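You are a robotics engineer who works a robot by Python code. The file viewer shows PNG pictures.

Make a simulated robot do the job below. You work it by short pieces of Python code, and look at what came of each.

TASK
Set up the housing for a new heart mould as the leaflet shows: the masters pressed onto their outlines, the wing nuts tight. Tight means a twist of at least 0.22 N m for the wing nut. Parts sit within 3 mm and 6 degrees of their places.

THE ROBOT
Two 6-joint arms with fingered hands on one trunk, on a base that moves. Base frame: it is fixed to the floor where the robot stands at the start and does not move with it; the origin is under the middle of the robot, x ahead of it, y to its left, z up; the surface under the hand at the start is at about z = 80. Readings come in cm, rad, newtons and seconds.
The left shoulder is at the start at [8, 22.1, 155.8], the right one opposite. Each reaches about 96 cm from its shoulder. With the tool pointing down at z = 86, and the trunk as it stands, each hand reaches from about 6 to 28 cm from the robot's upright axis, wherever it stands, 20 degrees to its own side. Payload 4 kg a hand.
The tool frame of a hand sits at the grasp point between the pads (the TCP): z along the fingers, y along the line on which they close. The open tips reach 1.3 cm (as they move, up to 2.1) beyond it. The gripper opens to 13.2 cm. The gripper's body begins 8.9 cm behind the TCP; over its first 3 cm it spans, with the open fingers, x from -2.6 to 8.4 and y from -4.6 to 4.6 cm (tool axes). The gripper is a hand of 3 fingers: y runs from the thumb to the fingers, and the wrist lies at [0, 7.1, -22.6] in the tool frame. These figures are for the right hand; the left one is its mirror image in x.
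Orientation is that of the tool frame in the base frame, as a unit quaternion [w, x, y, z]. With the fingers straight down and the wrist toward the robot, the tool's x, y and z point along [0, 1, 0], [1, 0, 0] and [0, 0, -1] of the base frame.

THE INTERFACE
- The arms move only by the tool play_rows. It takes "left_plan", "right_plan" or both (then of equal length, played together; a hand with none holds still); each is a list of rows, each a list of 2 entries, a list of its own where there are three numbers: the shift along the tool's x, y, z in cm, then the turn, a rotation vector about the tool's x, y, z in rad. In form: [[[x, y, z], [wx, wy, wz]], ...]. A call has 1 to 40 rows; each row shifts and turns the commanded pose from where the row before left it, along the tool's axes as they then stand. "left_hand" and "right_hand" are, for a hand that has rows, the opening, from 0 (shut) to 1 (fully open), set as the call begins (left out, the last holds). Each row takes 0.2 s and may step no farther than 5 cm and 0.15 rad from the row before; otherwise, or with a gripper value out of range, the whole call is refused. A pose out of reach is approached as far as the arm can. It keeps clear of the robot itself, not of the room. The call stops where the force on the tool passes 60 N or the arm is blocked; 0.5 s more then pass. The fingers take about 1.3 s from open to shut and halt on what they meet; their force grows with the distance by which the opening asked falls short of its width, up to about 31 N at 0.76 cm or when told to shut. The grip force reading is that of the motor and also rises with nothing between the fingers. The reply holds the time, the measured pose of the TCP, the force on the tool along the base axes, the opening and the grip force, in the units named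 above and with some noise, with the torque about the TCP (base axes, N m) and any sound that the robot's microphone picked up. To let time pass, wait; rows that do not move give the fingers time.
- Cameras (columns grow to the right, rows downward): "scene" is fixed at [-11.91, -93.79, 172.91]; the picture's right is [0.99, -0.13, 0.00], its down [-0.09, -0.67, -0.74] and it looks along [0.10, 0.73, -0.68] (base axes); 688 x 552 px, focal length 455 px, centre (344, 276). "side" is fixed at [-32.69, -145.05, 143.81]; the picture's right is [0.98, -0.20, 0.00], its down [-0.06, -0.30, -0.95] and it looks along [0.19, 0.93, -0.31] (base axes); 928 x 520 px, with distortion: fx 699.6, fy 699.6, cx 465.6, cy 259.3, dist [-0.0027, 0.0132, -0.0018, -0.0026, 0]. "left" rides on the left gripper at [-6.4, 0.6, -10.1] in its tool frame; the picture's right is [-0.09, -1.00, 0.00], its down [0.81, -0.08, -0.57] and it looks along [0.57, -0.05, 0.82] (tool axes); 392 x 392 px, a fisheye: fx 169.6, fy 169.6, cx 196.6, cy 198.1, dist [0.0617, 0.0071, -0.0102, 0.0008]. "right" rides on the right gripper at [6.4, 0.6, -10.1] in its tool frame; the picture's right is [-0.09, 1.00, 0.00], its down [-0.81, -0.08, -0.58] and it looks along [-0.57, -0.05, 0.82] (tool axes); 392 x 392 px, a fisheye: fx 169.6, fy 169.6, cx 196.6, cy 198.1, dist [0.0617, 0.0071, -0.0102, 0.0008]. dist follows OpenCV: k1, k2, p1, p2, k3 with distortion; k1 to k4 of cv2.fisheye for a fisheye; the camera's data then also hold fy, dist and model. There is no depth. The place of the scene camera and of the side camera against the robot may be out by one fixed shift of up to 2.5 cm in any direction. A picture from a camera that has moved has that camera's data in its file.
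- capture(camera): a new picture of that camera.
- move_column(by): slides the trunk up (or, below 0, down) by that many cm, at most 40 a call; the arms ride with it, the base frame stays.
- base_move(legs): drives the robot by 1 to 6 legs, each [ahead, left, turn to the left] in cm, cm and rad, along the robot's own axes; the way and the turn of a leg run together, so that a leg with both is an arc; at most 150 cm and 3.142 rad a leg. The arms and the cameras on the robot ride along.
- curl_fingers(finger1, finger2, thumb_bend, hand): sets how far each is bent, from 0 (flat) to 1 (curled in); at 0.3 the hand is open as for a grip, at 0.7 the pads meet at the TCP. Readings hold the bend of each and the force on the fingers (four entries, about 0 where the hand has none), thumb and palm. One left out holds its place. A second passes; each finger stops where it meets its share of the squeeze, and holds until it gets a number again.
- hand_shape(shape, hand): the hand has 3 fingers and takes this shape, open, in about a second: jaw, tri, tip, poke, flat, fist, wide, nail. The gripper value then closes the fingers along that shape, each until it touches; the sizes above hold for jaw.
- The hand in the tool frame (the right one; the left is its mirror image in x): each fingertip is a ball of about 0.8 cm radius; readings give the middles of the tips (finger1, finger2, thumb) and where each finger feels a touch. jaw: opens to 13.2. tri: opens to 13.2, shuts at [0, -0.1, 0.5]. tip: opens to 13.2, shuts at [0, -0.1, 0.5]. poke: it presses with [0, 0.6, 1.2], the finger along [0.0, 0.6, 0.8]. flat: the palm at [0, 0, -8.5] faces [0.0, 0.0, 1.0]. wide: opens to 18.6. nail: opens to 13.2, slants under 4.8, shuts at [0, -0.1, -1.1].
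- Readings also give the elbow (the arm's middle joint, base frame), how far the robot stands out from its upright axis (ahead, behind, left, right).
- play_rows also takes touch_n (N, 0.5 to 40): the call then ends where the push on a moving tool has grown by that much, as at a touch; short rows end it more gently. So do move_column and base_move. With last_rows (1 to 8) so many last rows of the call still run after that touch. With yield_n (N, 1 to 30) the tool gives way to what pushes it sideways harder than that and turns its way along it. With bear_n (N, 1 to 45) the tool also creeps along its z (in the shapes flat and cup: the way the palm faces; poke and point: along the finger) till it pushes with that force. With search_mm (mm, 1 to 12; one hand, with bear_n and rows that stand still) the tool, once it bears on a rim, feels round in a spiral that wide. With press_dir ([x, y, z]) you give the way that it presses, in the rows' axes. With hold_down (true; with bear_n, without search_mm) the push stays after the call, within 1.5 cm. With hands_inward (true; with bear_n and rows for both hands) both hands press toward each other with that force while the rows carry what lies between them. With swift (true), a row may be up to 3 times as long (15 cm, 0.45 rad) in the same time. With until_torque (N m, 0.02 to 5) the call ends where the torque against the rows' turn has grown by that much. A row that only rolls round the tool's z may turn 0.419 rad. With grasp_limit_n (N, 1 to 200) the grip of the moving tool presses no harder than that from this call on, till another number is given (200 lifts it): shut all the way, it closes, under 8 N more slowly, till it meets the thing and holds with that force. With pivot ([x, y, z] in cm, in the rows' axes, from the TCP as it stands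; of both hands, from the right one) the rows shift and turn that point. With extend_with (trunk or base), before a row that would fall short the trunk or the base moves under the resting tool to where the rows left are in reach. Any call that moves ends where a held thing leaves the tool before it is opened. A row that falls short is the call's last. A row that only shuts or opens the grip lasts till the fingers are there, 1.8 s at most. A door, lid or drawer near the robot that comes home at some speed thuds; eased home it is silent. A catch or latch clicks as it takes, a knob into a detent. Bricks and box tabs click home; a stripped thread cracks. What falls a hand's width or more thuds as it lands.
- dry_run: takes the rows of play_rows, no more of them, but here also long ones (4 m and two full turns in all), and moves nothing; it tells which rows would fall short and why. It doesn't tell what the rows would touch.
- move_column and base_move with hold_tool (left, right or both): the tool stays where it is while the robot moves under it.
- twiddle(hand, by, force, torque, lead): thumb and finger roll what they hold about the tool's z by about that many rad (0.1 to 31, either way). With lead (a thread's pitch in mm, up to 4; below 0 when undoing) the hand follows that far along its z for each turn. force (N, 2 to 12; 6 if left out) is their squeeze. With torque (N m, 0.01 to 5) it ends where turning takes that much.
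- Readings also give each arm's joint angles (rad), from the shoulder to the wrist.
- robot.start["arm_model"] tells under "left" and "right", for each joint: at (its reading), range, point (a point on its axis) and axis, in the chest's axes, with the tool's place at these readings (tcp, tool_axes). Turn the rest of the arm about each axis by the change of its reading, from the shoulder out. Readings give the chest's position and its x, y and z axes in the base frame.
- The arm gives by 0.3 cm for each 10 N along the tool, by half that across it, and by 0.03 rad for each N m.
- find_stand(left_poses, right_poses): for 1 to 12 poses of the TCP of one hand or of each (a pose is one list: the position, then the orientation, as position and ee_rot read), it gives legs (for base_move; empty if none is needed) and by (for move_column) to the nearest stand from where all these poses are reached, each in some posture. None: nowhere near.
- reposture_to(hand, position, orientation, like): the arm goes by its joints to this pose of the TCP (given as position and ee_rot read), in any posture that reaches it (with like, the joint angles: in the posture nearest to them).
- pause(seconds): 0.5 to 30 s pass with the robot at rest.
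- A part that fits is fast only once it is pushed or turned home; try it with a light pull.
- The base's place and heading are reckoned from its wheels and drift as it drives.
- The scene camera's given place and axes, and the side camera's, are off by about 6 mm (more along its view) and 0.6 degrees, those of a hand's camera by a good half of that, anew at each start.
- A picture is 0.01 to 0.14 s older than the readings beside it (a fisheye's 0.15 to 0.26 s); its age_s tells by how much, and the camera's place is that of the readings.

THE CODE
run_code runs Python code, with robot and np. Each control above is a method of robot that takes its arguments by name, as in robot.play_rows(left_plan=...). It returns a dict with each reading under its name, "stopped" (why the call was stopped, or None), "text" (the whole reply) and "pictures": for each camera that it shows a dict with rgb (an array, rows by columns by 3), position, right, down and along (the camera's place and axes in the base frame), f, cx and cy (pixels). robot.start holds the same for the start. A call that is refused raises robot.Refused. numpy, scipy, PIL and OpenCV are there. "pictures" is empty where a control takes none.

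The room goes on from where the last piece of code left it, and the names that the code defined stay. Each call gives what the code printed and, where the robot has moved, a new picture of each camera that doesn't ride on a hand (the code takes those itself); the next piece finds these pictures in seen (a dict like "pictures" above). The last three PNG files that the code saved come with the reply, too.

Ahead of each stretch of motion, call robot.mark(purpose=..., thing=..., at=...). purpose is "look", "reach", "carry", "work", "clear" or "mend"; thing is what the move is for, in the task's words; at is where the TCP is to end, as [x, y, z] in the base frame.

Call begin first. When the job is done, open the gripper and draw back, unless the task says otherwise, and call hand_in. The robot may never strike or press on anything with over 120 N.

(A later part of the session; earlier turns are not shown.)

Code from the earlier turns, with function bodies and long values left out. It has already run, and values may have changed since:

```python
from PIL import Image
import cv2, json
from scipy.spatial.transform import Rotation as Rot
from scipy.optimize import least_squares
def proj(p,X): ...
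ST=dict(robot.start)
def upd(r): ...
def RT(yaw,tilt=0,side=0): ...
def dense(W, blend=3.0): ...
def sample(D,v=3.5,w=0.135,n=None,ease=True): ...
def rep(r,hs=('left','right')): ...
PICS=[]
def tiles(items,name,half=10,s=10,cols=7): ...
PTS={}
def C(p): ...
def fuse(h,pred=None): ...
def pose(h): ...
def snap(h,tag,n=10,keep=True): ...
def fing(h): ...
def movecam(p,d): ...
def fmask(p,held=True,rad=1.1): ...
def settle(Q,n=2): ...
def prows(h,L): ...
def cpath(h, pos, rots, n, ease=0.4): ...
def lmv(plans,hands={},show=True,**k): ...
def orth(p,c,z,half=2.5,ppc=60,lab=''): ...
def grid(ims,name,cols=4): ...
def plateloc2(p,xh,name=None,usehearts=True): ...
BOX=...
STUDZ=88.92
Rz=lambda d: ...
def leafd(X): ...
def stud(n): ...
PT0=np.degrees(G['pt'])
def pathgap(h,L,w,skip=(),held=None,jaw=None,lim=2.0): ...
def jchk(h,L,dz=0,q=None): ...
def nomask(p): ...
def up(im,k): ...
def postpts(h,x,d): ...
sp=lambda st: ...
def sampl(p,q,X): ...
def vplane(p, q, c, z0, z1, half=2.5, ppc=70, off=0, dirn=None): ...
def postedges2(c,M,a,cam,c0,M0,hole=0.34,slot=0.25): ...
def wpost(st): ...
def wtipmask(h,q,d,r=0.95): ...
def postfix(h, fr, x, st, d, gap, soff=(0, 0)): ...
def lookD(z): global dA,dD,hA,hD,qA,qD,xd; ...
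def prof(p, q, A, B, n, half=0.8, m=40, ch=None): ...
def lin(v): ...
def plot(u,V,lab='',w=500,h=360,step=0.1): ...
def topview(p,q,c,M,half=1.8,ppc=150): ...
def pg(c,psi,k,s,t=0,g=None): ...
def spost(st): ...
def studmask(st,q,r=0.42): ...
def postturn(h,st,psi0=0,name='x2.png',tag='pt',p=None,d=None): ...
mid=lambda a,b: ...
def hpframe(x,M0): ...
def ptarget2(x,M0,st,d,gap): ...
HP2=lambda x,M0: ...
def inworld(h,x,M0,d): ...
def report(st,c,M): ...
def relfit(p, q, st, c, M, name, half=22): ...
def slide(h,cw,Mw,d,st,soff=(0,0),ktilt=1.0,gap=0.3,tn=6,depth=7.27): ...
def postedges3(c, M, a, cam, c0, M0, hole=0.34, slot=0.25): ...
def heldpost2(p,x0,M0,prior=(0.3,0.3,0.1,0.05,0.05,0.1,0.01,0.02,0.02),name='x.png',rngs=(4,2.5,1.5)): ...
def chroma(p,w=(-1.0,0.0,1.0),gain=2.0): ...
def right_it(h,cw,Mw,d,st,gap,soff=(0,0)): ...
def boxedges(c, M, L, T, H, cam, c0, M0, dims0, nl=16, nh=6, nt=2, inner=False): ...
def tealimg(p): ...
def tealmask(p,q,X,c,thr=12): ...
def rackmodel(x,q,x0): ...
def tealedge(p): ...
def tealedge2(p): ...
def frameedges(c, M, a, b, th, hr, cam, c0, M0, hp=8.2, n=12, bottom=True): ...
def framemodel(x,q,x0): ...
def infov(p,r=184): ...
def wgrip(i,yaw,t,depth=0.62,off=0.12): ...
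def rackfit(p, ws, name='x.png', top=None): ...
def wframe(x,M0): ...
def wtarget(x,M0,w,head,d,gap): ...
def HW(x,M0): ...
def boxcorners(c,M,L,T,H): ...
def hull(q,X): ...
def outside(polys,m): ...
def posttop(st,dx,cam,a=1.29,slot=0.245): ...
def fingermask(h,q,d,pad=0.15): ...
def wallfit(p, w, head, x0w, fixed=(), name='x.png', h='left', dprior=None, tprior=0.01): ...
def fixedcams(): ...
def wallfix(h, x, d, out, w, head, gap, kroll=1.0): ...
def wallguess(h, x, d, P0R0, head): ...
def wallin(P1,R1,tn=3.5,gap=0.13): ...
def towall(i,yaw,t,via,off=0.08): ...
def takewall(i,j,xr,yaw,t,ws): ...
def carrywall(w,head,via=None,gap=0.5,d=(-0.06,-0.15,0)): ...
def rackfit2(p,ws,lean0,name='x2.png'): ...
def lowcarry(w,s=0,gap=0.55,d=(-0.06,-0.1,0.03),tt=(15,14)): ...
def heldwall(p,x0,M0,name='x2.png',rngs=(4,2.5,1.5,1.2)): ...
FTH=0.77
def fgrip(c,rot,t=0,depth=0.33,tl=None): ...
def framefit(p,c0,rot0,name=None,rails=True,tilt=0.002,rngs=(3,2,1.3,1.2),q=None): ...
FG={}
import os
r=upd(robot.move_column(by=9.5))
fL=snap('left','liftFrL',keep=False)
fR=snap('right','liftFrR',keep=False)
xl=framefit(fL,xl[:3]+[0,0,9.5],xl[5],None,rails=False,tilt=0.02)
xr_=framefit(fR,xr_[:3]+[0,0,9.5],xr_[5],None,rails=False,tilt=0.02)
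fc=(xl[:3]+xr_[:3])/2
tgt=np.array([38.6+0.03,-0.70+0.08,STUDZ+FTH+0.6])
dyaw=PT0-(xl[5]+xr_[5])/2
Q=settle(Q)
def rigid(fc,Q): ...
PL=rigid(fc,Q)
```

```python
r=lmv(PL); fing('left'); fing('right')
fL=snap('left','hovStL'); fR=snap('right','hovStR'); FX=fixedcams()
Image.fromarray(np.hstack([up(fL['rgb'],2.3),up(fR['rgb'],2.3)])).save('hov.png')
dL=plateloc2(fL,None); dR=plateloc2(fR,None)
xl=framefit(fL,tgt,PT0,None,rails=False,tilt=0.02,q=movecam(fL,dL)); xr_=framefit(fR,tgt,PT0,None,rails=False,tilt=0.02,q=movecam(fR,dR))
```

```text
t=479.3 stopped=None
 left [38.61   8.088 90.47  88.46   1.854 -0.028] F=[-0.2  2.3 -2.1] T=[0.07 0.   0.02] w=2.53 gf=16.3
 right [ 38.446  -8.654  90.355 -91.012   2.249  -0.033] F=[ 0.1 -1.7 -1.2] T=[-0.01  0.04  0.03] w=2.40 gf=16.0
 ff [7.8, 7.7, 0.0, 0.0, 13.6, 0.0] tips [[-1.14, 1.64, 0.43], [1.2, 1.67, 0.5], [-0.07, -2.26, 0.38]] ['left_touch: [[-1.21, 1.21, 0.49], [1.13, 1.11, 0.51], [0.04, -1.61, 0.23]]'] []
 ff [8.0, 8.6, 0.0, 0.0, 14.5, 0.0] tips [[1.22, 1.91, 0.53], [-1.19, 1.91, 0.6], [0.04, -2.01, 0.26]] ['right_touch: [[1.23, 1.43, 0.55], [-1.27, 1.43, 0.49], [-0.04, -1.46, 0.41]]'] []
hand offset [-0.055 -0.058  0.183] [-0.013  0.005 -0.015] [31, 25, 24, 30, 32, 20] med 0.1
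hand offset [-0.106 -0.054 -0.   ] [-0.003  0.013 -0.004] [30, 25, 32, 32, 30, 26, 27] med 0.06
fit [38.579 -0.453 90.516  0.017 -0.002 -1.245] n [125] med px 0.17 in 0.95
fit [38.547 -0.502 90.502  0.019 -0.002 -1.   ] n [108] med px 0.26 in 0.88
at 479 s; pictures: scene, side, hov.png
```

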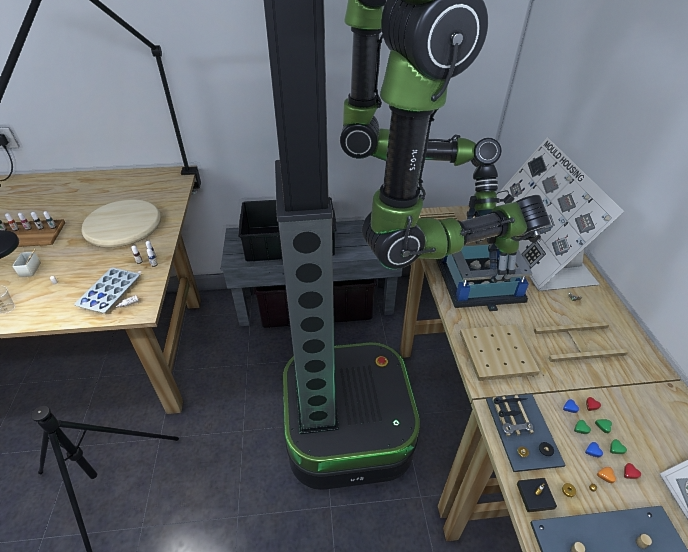

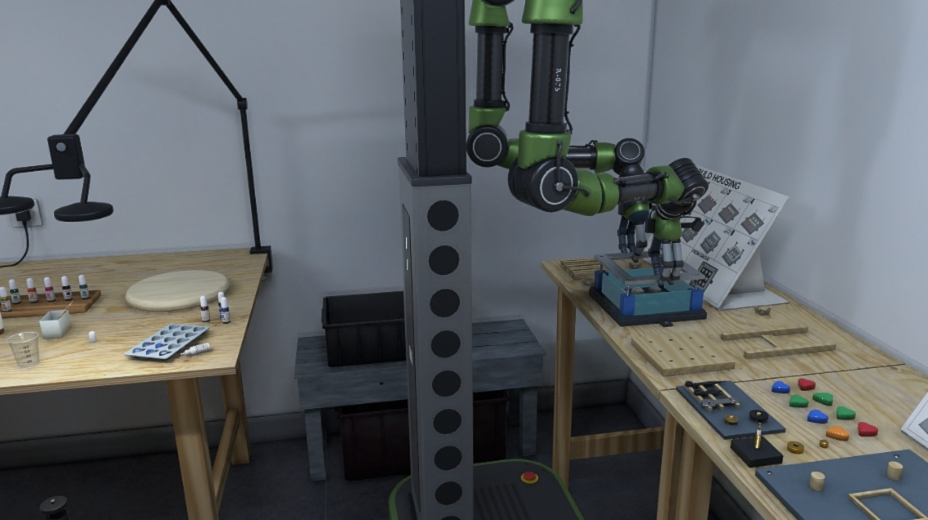

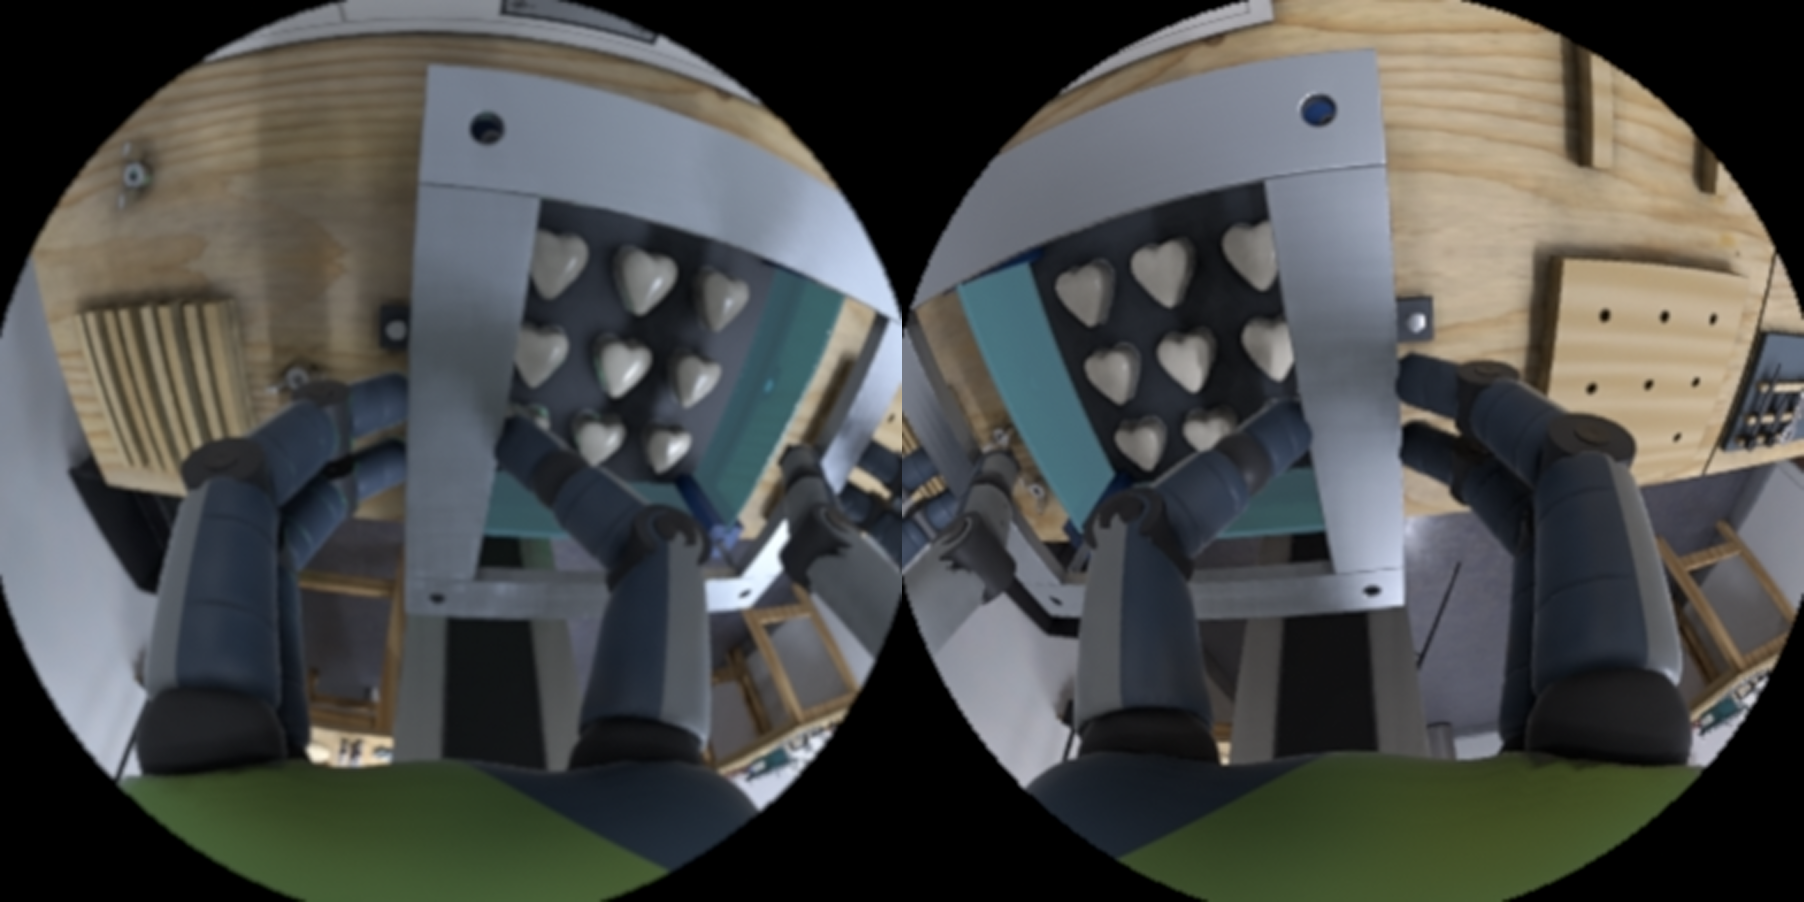

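```python
PC=np.mean([stud(s) for s in('NL','NR','FL','FR')],axis=0); print(PC)
def framemove(x,tgt,level=True):
    Q=Rz(PT0-x[5])@(Rot.from_rotvec([-x[3],-x[4],0]).as_matrix() if level else np.eye(3)); o={}
    for h in('left','right'):
        P,R=pose(h); o[h]=(Q@(P-x[:3])+x[:3]+(np.array(tgt)-x[:3]),Q@R)
    return o
xm=(xl+xr_)/2; T=framemove(xm,np.r_[PC,STUDZ+FTH+0.25])
r=lmv({h:cpath(h,[(1,T[h][0])],[(1,T[h][1])],2)+[T[h]]*2 for h in T})
def framelook(z):
    global fL,fR,dL,dR,xl,xr_
    fL=snap('left','stL',keep=False); fR=snap('right','stR',keep=False); dL=plateloc2(fL,None); dR=plateloc2(fR,None); qL,qR=movecam(fL,dL),movecam(fR,dR)
    xl=framefit(fL,np.r_[PC,z],PT0,None,rails=False,tilt=0.02,q=qL); xr_=framefit(fR,np.r_[PC,z],PT0,None,rails=False,tilt=0.02,q=qR); T_=[]
    for p,q,st,x in((fL,qL,'FL',xl),(fR,qR,'FR',xr_)):
        b=np.linspace(0,2*np.pi,16); ring=lambda c,z,r:proj(q,np.c_[c[0]+r*np.cos(b),c[1]+r*np.sin(b),np.full(16,z)])
        T_.append((p,proj(q,np.r_[stud(st),STUDZ+0.5]),st,ring(stud(st),STUDZ,0.19)))
    tiles(T_,'x.png',half=14,s=22,cols=2); return (xl+xr_)/2
xm=framelook(STUDZ+FTH+0.25); print(xm-np.r_[PC,STUDZ+FTH,0,0,PT0])
```

```text
[38.601 -0.696]
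t=481.1 stopped=None
 left [38.812  7.778 89.576 88.447  1.047  0.116] F=[ 0.3  2.6 -2.1] T=[ 0.07  0.01 -0.02] w=2.53 gf=15.5
 right [ 38.441  -8.83   89.897 -91.427   3.214  -0.238] F=[ 0.2 -3.  -1.1] T=[-0.03 -0.02  0.05] w=2.40 gf=16.0
hand offset [-0.064 -0.07   0.043] [-0.017  0.009 -0.003] [31, 2, 27, 13, 30, 16] med 0.09
hand offset [-0.031 -0.166 -0.035] [-0.021 -0.001 -0.015] [31, 26, 32, 33, 30, 27, 26] med 0.07
fit [38.697 -0.761 89.706 -0.009 -0.001 -1.73 ] n [130] med px 0.2 in 0.9
fit [38.696 -0.798 89.778 -0.008  0.    -1.57 ] n [109] med px 0.25 in 0.88
[ 0.096 -0.084  0.052 -0.008 -0.    -0.312]
at 481 s; pictures: scene, side, x.png
```

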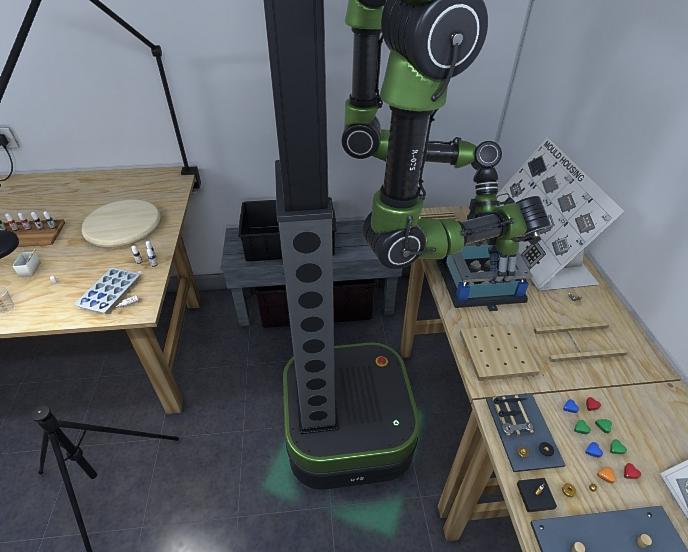

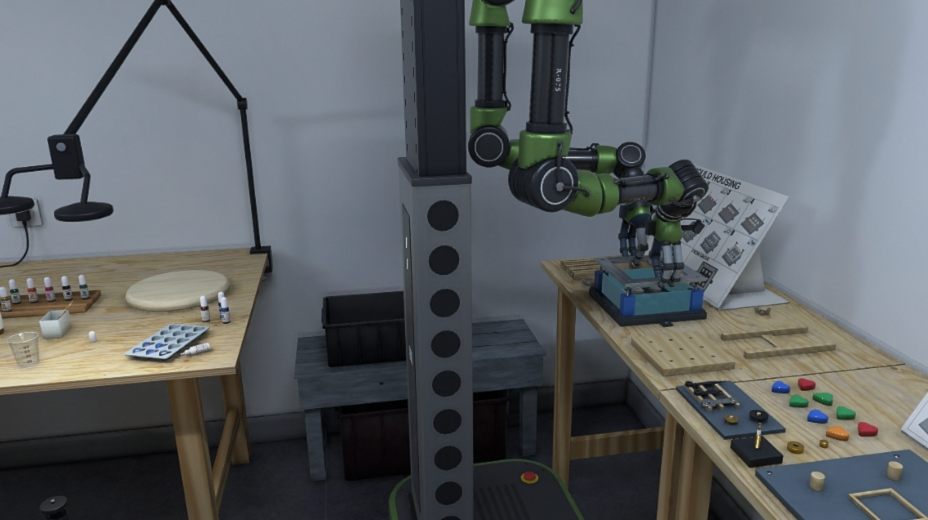

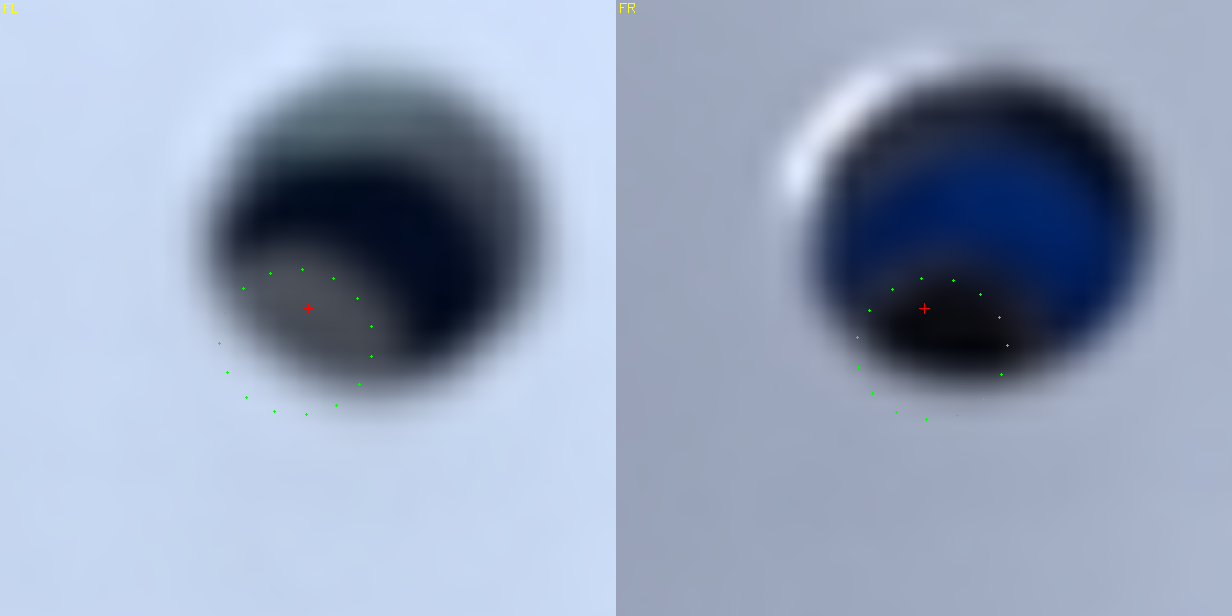

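```python
x=xm.copy(); x[:2]=PC+[0.11,-0.11]; x[5]=PT0-0.2; x[3]*=0.6
T=framemove(x,np.r_[PC,x[2]+0.05]); g0=x[2]+0.05-STUDZ-FTH; tot=g0+STUDZ-86.55
zs=[0,0,g0+0.05,g0+0.2,g0+0.45,g0+0.9,g0+1.5,tot-0.35,tot-0.1,tot+0.1,tot+0.3,tot+0.45]
z0={h:T[h][0][2] for h in T}
r=lmv({h:[(T[h][0]-[0,0,z],T[h][1]) for z in zs] for h in T},touch_n=6); fing('left'); fing('right'); print({h:z0[h]-pose(h)[0][2] for h in T},tot)
```

```text
t=484.0 stopped=stopped in row 12 (left hand): the force on the tool changed by as much as was asked; the commanded pose now lies on the row's line, as far along as the tool got
 left [38.63   7.864 87.271 88.469  1.04   0.156] F=[-0.8  0.4 -0.1] T=[0.   0.01 0.02] w=2.57 gf=16.3
 right [ 38.314  -8.849  87.46  -91.399   3.165  -0.222] F=[ 0.  -0.9 -0.2] T=[0.01 0.   0.06] w=2.41 gf=16.2
 ff [8.3, 8.0, 0.0, 0.0, 15.7, 0.1] tips [[-1.18, 1.71, 0.38], [1.2, 1.67, 0.5], [-0.03, -2.31, 0.31]] ['left_touch: [[-1.24, 1.06, 0.39], [1.23, 1.11, 0.55], [0.02, -1.71, 0.27]]'] []
 ff [7.4, 8.7, 0.1, 0.1, 14.9, 0.1] tips [[1.22, 1.91, 0.53], [-1.2, 1.93, 0.54], [0.03, -1.98, 0.41]] ['right_touch: [[1.2, 1.44, 0.59], [-1.14, 1.36, 0.5], [0.04, -1.41, 0.36]]'] []
{'left': np.float64(2.3971797428904154), 'right': np.float64(2.4478619663774026)} 2.471892562529675
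at 484 s; pictures: scene, side
```

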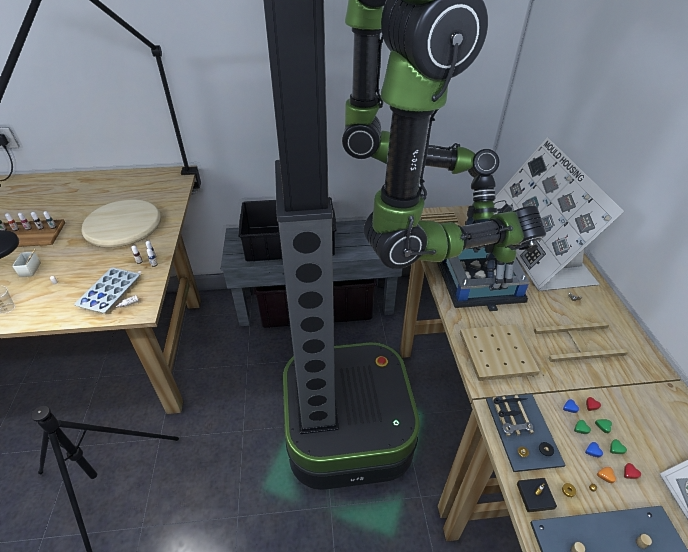

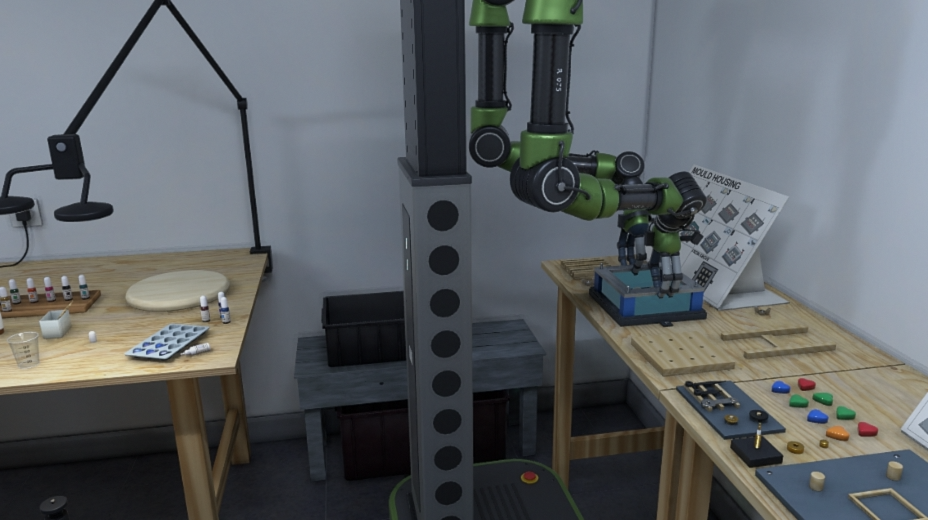

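```python
xm=framelook(86.55+FTH); print(xm-np.r_[PC,86.55+FTH,0,0,PT0]); PICS+= [fL,fR]
Image.fromarray(np.hstack([up(fL['rgb'],2.3),up(fR['rgb'],2.3)])).save('hov.png')
print(PTS); idx={p['tag']:i for i,p in enumerate(PICS)}
NUT={'R':np.array([62.55,-11.7]),'L1':np.array([48.18,25.7]),'L2':np.array([30.82,16.35]),'L3':np.array([35.78,16.6])}
T_=[]
for nm,c in NUT.items():
    cand=[]
    for i,p in enumerate(PICS):
        if 'hand' not in p: continue
        q=C(p); X=np.r_[c,80.8]; u=proj(q,X); D=np.linalg.norm(X-q['position'])
        if infov(p,175)(u) and fmask(p,False,rad=1.6)(u) and D<24: cand.append((D,i,u))
    cand.sort(key=lambda a:a[0]); print(nm,[(round(a[0],1),a[1],PICS[a[1]]['tag']) for a in cand])
    for D,i,u in (cand+cand[-1:]*6)[:6]: T_.append((PICS[i],u,'%s %d'%(nm,i)))
tiles(T_,'x.png',half=30,s=5,cols=6)
```

```text
hand offset [-0.063 -0.083  0.03 ] [-0.018  0.002 -0.002] [32, 16, 29, 18, 32, 8, 12] med 0.09
hand offset [ 0.011 -0.117 -0.08 ] [-0.026 -0.014 -0.009] [32, 28, 34, 34, 32, 23, 22] med 0.1
fit [38.553 -0.711 87.359  0.001 -0.004 -1.293] n [120] med px 0.24 in 0.86
fit [38.546 -0.75  87.38   0.004  0.001 -1.15 ] n [103] med px 0.23 in 0.89
[-0.051 -0.035  0.05   0.003 -0.001  0.117]
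{'nutL': array([48.177, 25.704, 80.655]), 'nutR': array([ 62.552, -11.701,  80.775]), 'pA': array([ 54.169, -11.884,  85.151]), 'pB': array([ 71.571, -17.258,  85.155]), 'pC': array([ 70.463, -23.908,  85.155]), 'pD': array([47.868, 17.037, 85.153]), 'scrR': array([ 38.283, -12.376,  80.782]), 'nutL2': array([30.821, 16.346, 80.999]), 'nutL3': array([35.776, 16.608, 80.926]), 'scrL': array([38.813, 10.873, 80.843])}
R [(np.float64(13.0), 87, 'atFrL'), (np.float64(13.0), 89, 'gripFrL'), (np.float64(15.7), 85, 'hovFrL'), (np.float64(21.2), 58, 'downFR'), (np.float64(21.6), 55, 'overC'), (np.float64(23.8), 1, 'start'), (np.float64(23.9), 27, 'fallen3')]
L1 [(np.float64(20.4), 80, 'hovW4'), (np.float64(22.2), 61, 'overW2')]
L2 [(np.float64(20.9), 49, 'hA5'), (np.float64(21.3), 51, 'hA6'), (np.float64(21.8), 23, 'slotNL'), (np.float64(22.1), 81, 'gripW4'), (np.float64(22.2), 76, 'hovW3'), (np.float64(22.3), 35, 'inNM5'), (np.float64(22.3), 36, 'inNM6'), (np.float64(23.8), 13, 'wait')]
L3 [(np.float64(15.6), 68, 'gripW1'), (np.float64(15.7), 67, 'atW1'), (np.float64(17.7), 65, 'hovW1'), (np.float64(18.0), 11, 'upside'), (np.float64(18.4), 77, 'gripW3'), (np.float64(18.6), 73, 'hovW2'), (np.float64(19.8), 56, 'overW'), (np.float64(20.2), 76, 'hovW3'), (np.float64(20.6), 81, 'gripW4'), (np.float64(20.8), 14, 'slotFL'), (np.float64(21.1), 15, 'slotFL2'), (np.float64(21.7), 61, 'overW2'), (np.float64(21.7), 49, 'hA5'), (np.float64(21.9), 38, 'overD2'), (np.float64(22.0), 17, 'overD'), (np.float64(22.1), 51, 'hA6'), (np.float64(22.7), 80, 'hovW4')]
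at 484 s; pictures: hov.png, x.png
```

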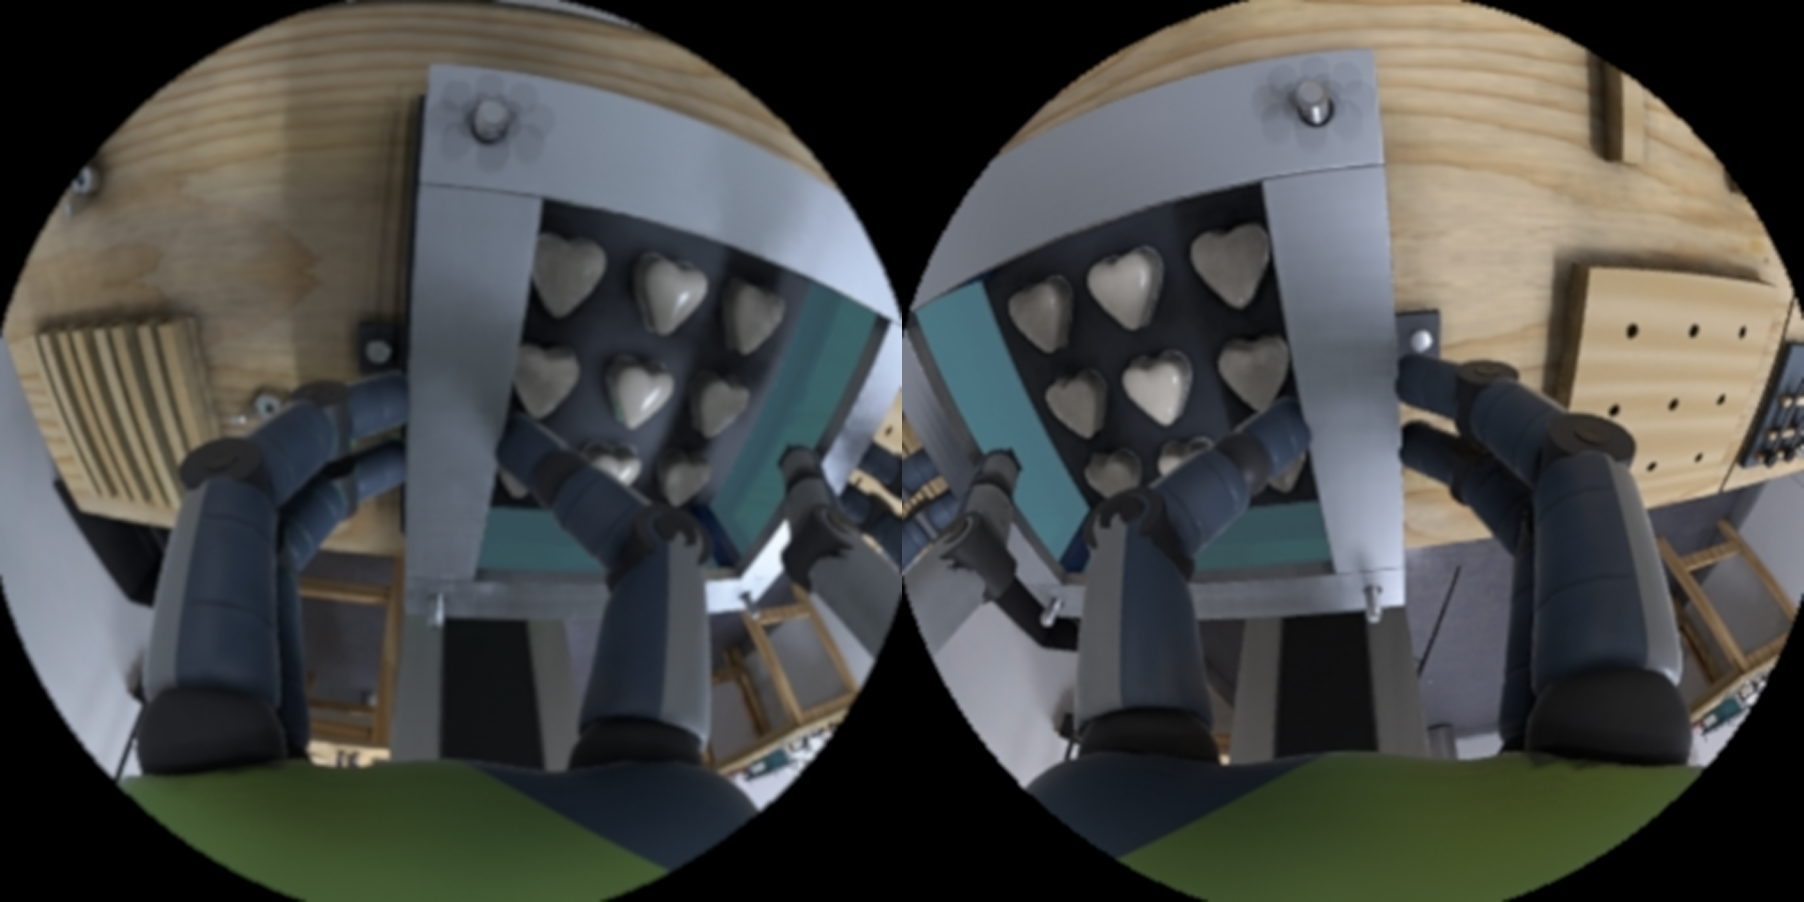

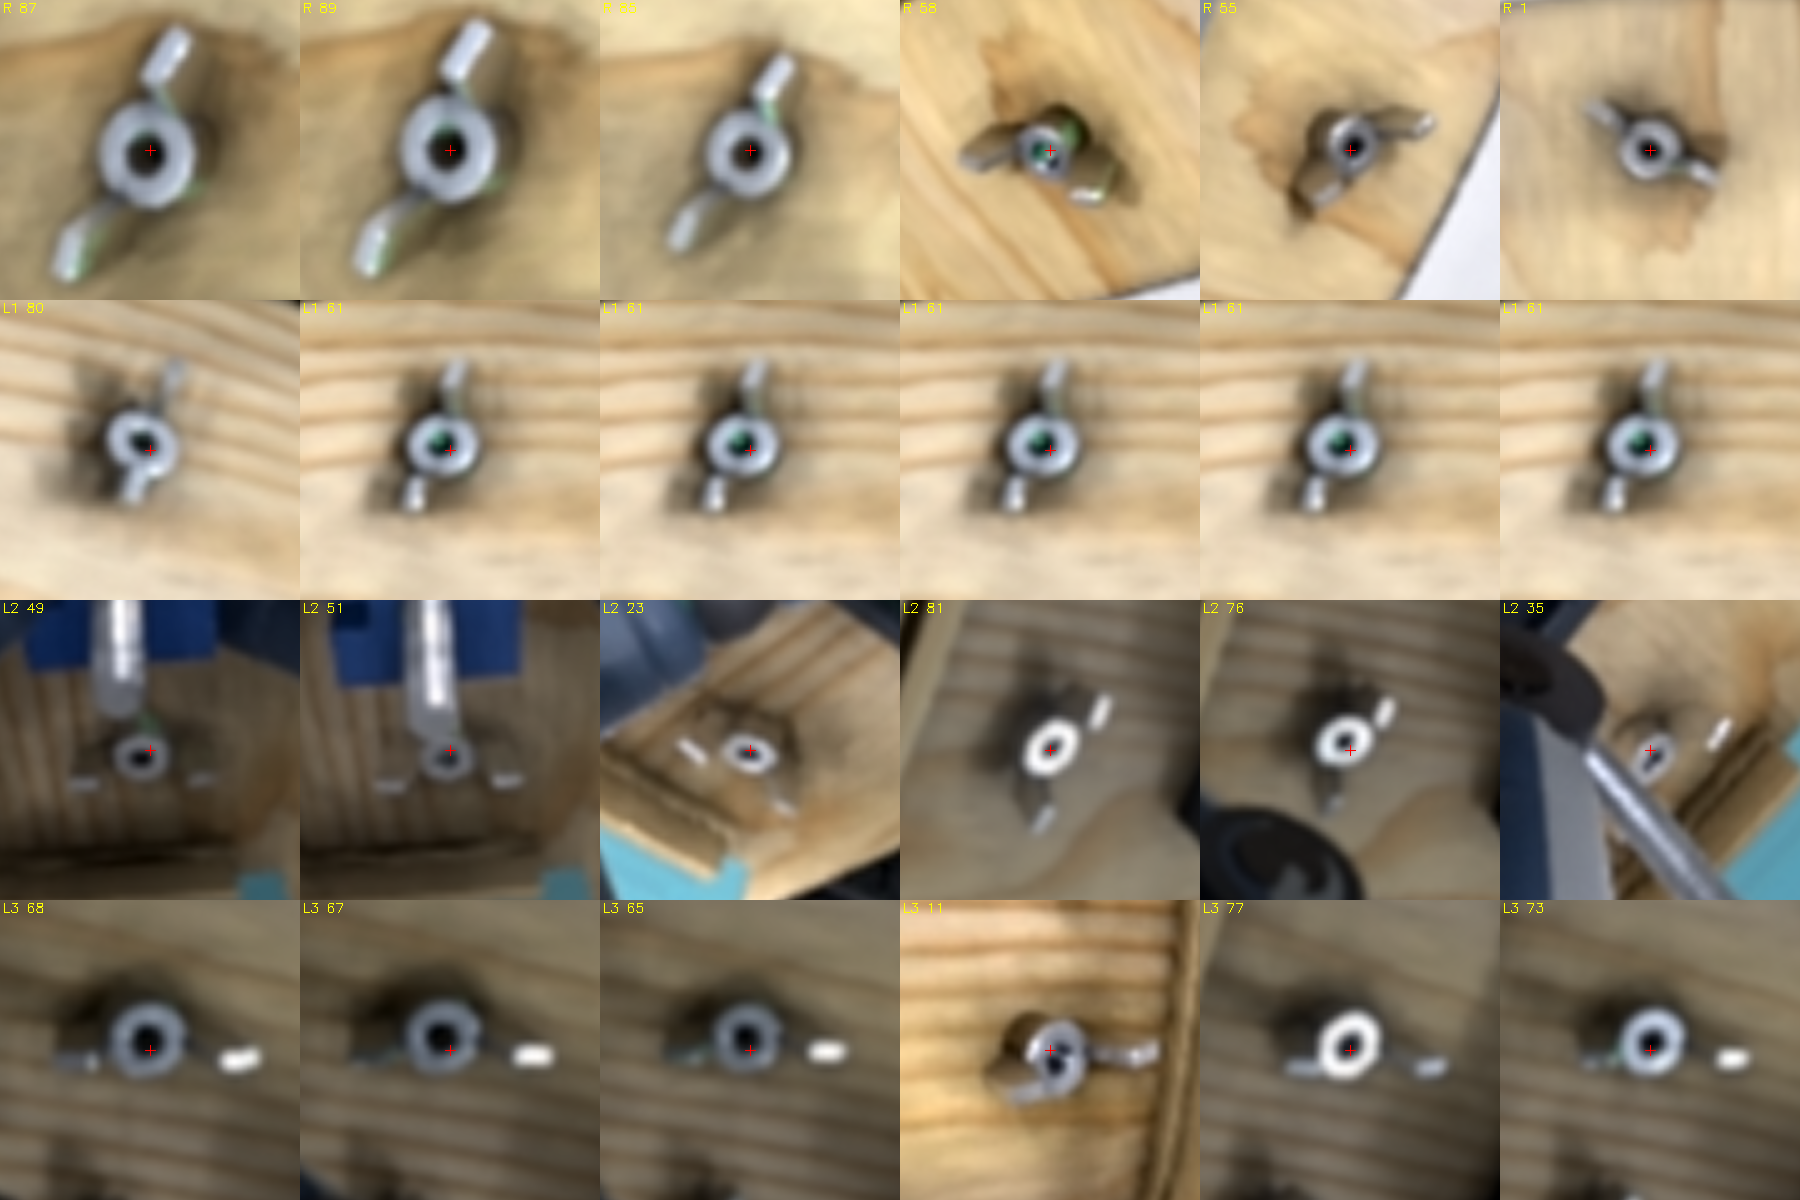

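```python
print(NUT)
items=[]
for n,ids in {'R':[87,89,85,58,55,1],'L1':[80,61,38,17],'L2':[49,51,81,76,13],'L3':[68,67,65,11,77,73]}.items():
    for i in ids:
        p=PICS[i]; q=C(p); X=np.r_[NUT[n][:2],80.9]
        print(n,i,np.round(q['position']-X,1),round(np.linalg.norm(q['position']-X),1),proj(q,X).round(0))
        items.append((p,proj(q,X),'%s %d'%(n,i)))
tiles(items,'a.png',half=26,s=5,cols=6)
```

```text
{'R': array([ 62.55, -11.7 ]), 'L1': array([48.18, 25.7 ]), 'L2': array([30.82, 16.35]), 'L3': array([35.78, 16.6 ])}
R 87 [-0.1 -6.6 11.1] 12.9 [101.  93.]
R 89 [-0.1 -6.7 11. ] 12.9 [98. 93.]
R 85 [ 0.1 -6.3 14.2] 15.6 [120.  94.]
R 58 [-15.5  -5.5  13.4] 21.2 [ 33. 163.]
R 55 [ -0.1 -14.7  15.7] 21.5 [313.  99.]
R 1 [-1.9 -4.5 23.2] 23.7 [209.  54.]
L1 80 [-9.1  4.9 17.4] 20.3 [271.  51.]
L1 61 [-7.  -4.7 20.5] 22.1 [172.  31.]
L1 38 [-7.5 -9.6 21.2] 24.5 [251. 176.]
L1 17 [-7.5 -9.6 21.3] 24.6 [251. 176.]
L2 49 [ -0.6 -14.5  14.9] 20.8 [199. 225.]
L2 51 [ -0.6 -15.   14.9] 21.2 [199. 228.]
L2 81 [ 8.1 14.2 14.7] 22.0 [326. 229.]
L2 76 [10.4 11.1 16. ] 22.1 [296. 205.]
L2 13 [-0.7  8.9 21.9] 23.7 [133. 125.]
L3 68 [ 5.3  4.5 13.9] 15.5 [259. 164.]
L3 67 [ 5.3  4.4 13.9] 15.6 [257. 164.]
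L3 65 [ 5.2  4.3 16.3] 17.6 [251. 154.]
L3 11 [ -4.4 -11.6  13. ] 18.0 [336. 129.]
L3 77 [ 5.3 10.7 13.9] 18.3 [319. 175.]
L3 73 [ 5.3  7.7 16. ] 18.5 [284. 160.]
at 484 s; pictures: a.png
```

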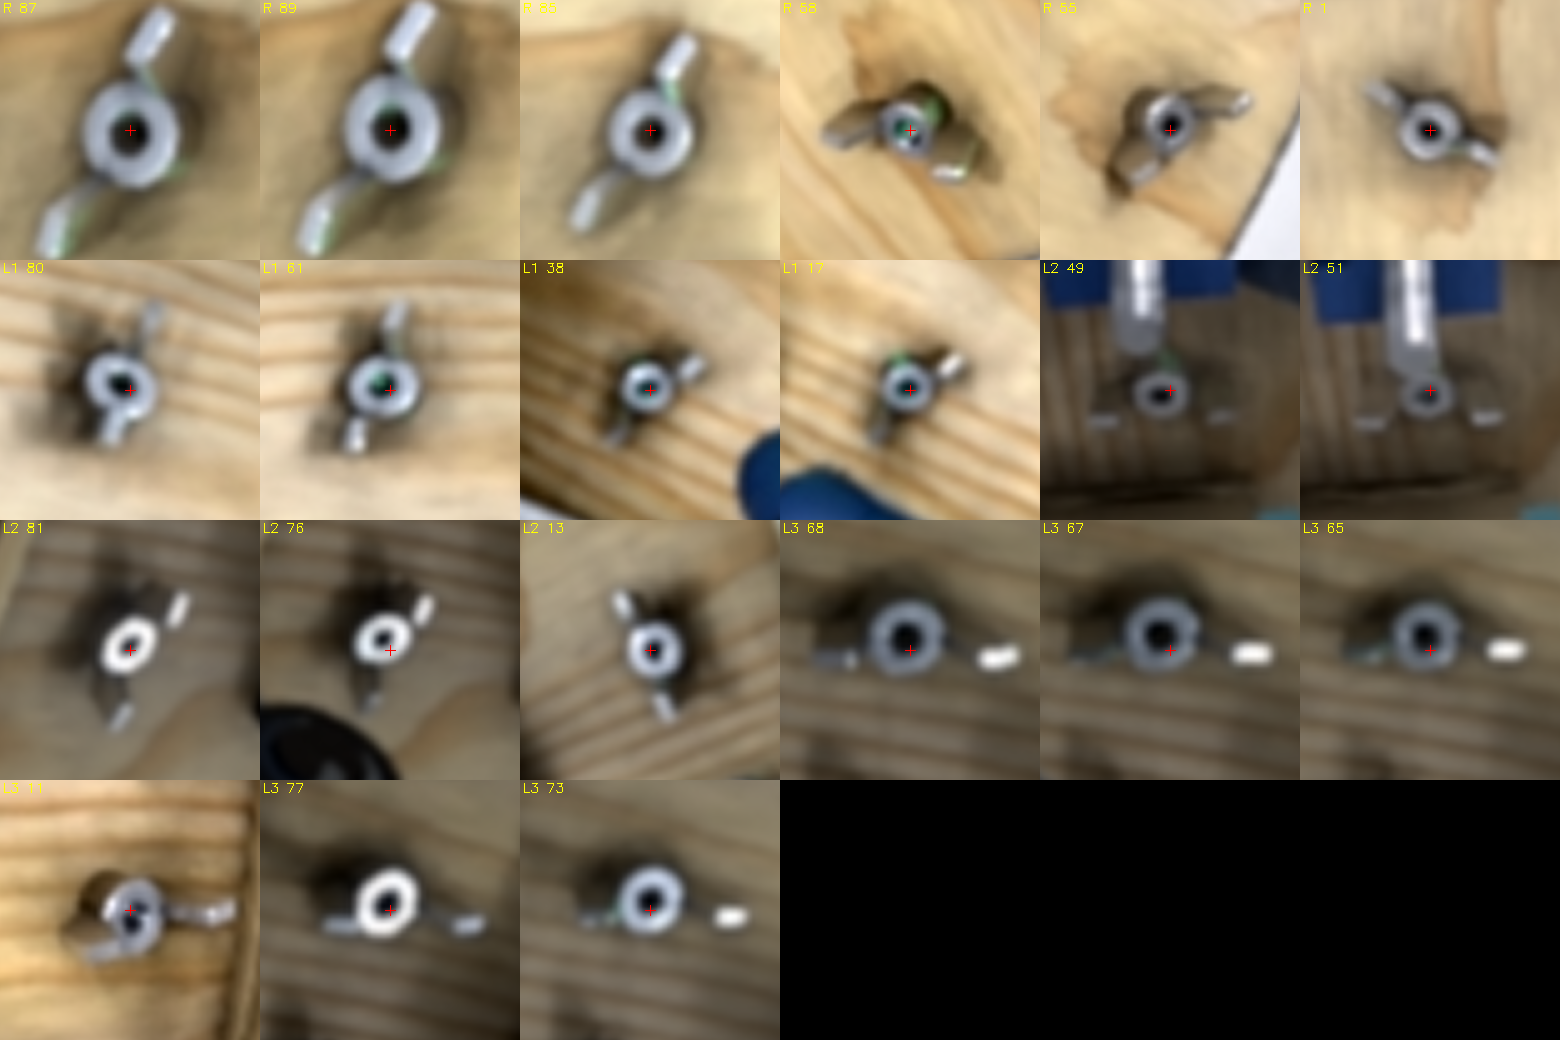

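```python
obs={'R':{87:[(130,134),(151,37),(56,230)],85:[(130,131),(158,55),(65,210)],58:[(128,128),(60,137),(170,173)],55:[(131,124),(202,102),(103,175)],1:[(129,130),(82,93),(184,154)]},
'L1':{80:[(122,125),(153,55),(113,168)],61:[(123,126),(136,55),(96,175)],38:[(127,127),(172,107),(96,175)],17:[(129,127),(172,105),(98,172)]},
'L2':{49:[(121,134),(64,161),(181,156)],51:[(126,134),(70,163),(187,157)],81:[(130,125),(178,88),(122,197)],76:[(123,118),(164,88),(112,182)],13:[(134,129),(103,84),(145,187)]},
'L3':{68:[(127,117),(58,138),(218,137)],65:[(125,115),(65,135),(205,130)],11:[(130,135),(95,175),(218,132)],77:[(126,122),(78,146),(208,144)],73:[(131,120),(78,139),(210,136)]}}
NF={}
for n,o in obs.items():
    V=[]
    for i,pts in o.items():
        q=C(PICS[i]); uv0=proj(q,np.r_[NUT[n][:2],80.9]); V.append((q,uv0+(np.array(pts,float)-130)/5))
    best=None
    for a0 in(0,45,90,135):
        def res(x):
            c=x[:3]; d=np.array([np.cos(x[3]),np.sin(x[3]),0]); out=[]
            for k,(q,uv) in enumerate(V):
                X=np.array([c,c+x[4]*d+[0,0,x[5]],c-x[4]*d+[0,0,x[5]]]); e=proj(q,X)+x[6+2*k:8+2*k]
                e1=e-uv; e2=e[[0,2,1]]-uv; out+=list((e1 if (e1**2).sum()<(e2**2).sum() else e2).ravel()/0.5)+list(x[6+2*k:8+2*k]/1.0)
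            return np.array(out)
        s=least_squares(res,np.r_[NUT[n][:2],81,np.radians(a0),1.3,0.7,np.zeros(2*len(V))],loss='soft_l1')
        if best is None or s.cost<best.cost: best=s
    x=best.x; NF[n]=x[:6]; print(n,x[:3].round(2),'dir',np.degrees(x[3]).round(1),'r',x[4].round(2),'dz',x[5].round(2),'cost',round(best.cost,1))
ims=[]
for i in(87,85,1,55): ims.append(orth(PICS[i],NF['R'][:2],NF['R'][2],2.2,80,'hub %d'%i))
for i in(87,85,1,55): ims.append(orth(PICS[i],NF['R'][:2],NF['R'][2]+NF['R'][5],2.2,80,'wing %d'%i))
grid(ims,'a.png',4)
ims=[]
for n,i in[('R',87),('R',58),('R',55),('L3',11),('L2',49),('L2',51),('L3',68),('L3',77)]:
    p=PICS[i]; q=C(p); a=NF[n][3]; nr=np.array([-np.sin(a),np.cos(a)]); 
    if nr@(q['position'][:2]-NF[n][:2])<0: nr=-nr
    im=vplane(p,q,NF[n][:2],79.5,83,half=2.2,ppc=80,dirn=nr)[0]
    for z in(80.18,81,82): cv2.line(im,(0,int((83-z)*80)),(15,int((83-z)*80)),(255,255,0),1)
    ims.append(im)
grid(ims,'b.png',4)
```

```text
R [ 62.51 -11.7   80.9 ] dir 144.0 r 1.42 dz 0.79 cost 4.6
L1 [48.32 25.82 80.64] dir 165.9 r 1.43 dz 0.8 cost 1.6
L2 [30.97 16.49 80.87] dir -4.0 r 1.41 dz 0.85 cost 2.8
L3 [35.95 16.66 80.77] dir 100.8 r 1.41 dz 0.89 cost 5.7
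at 484 s; pictures: a.png, b.png
```

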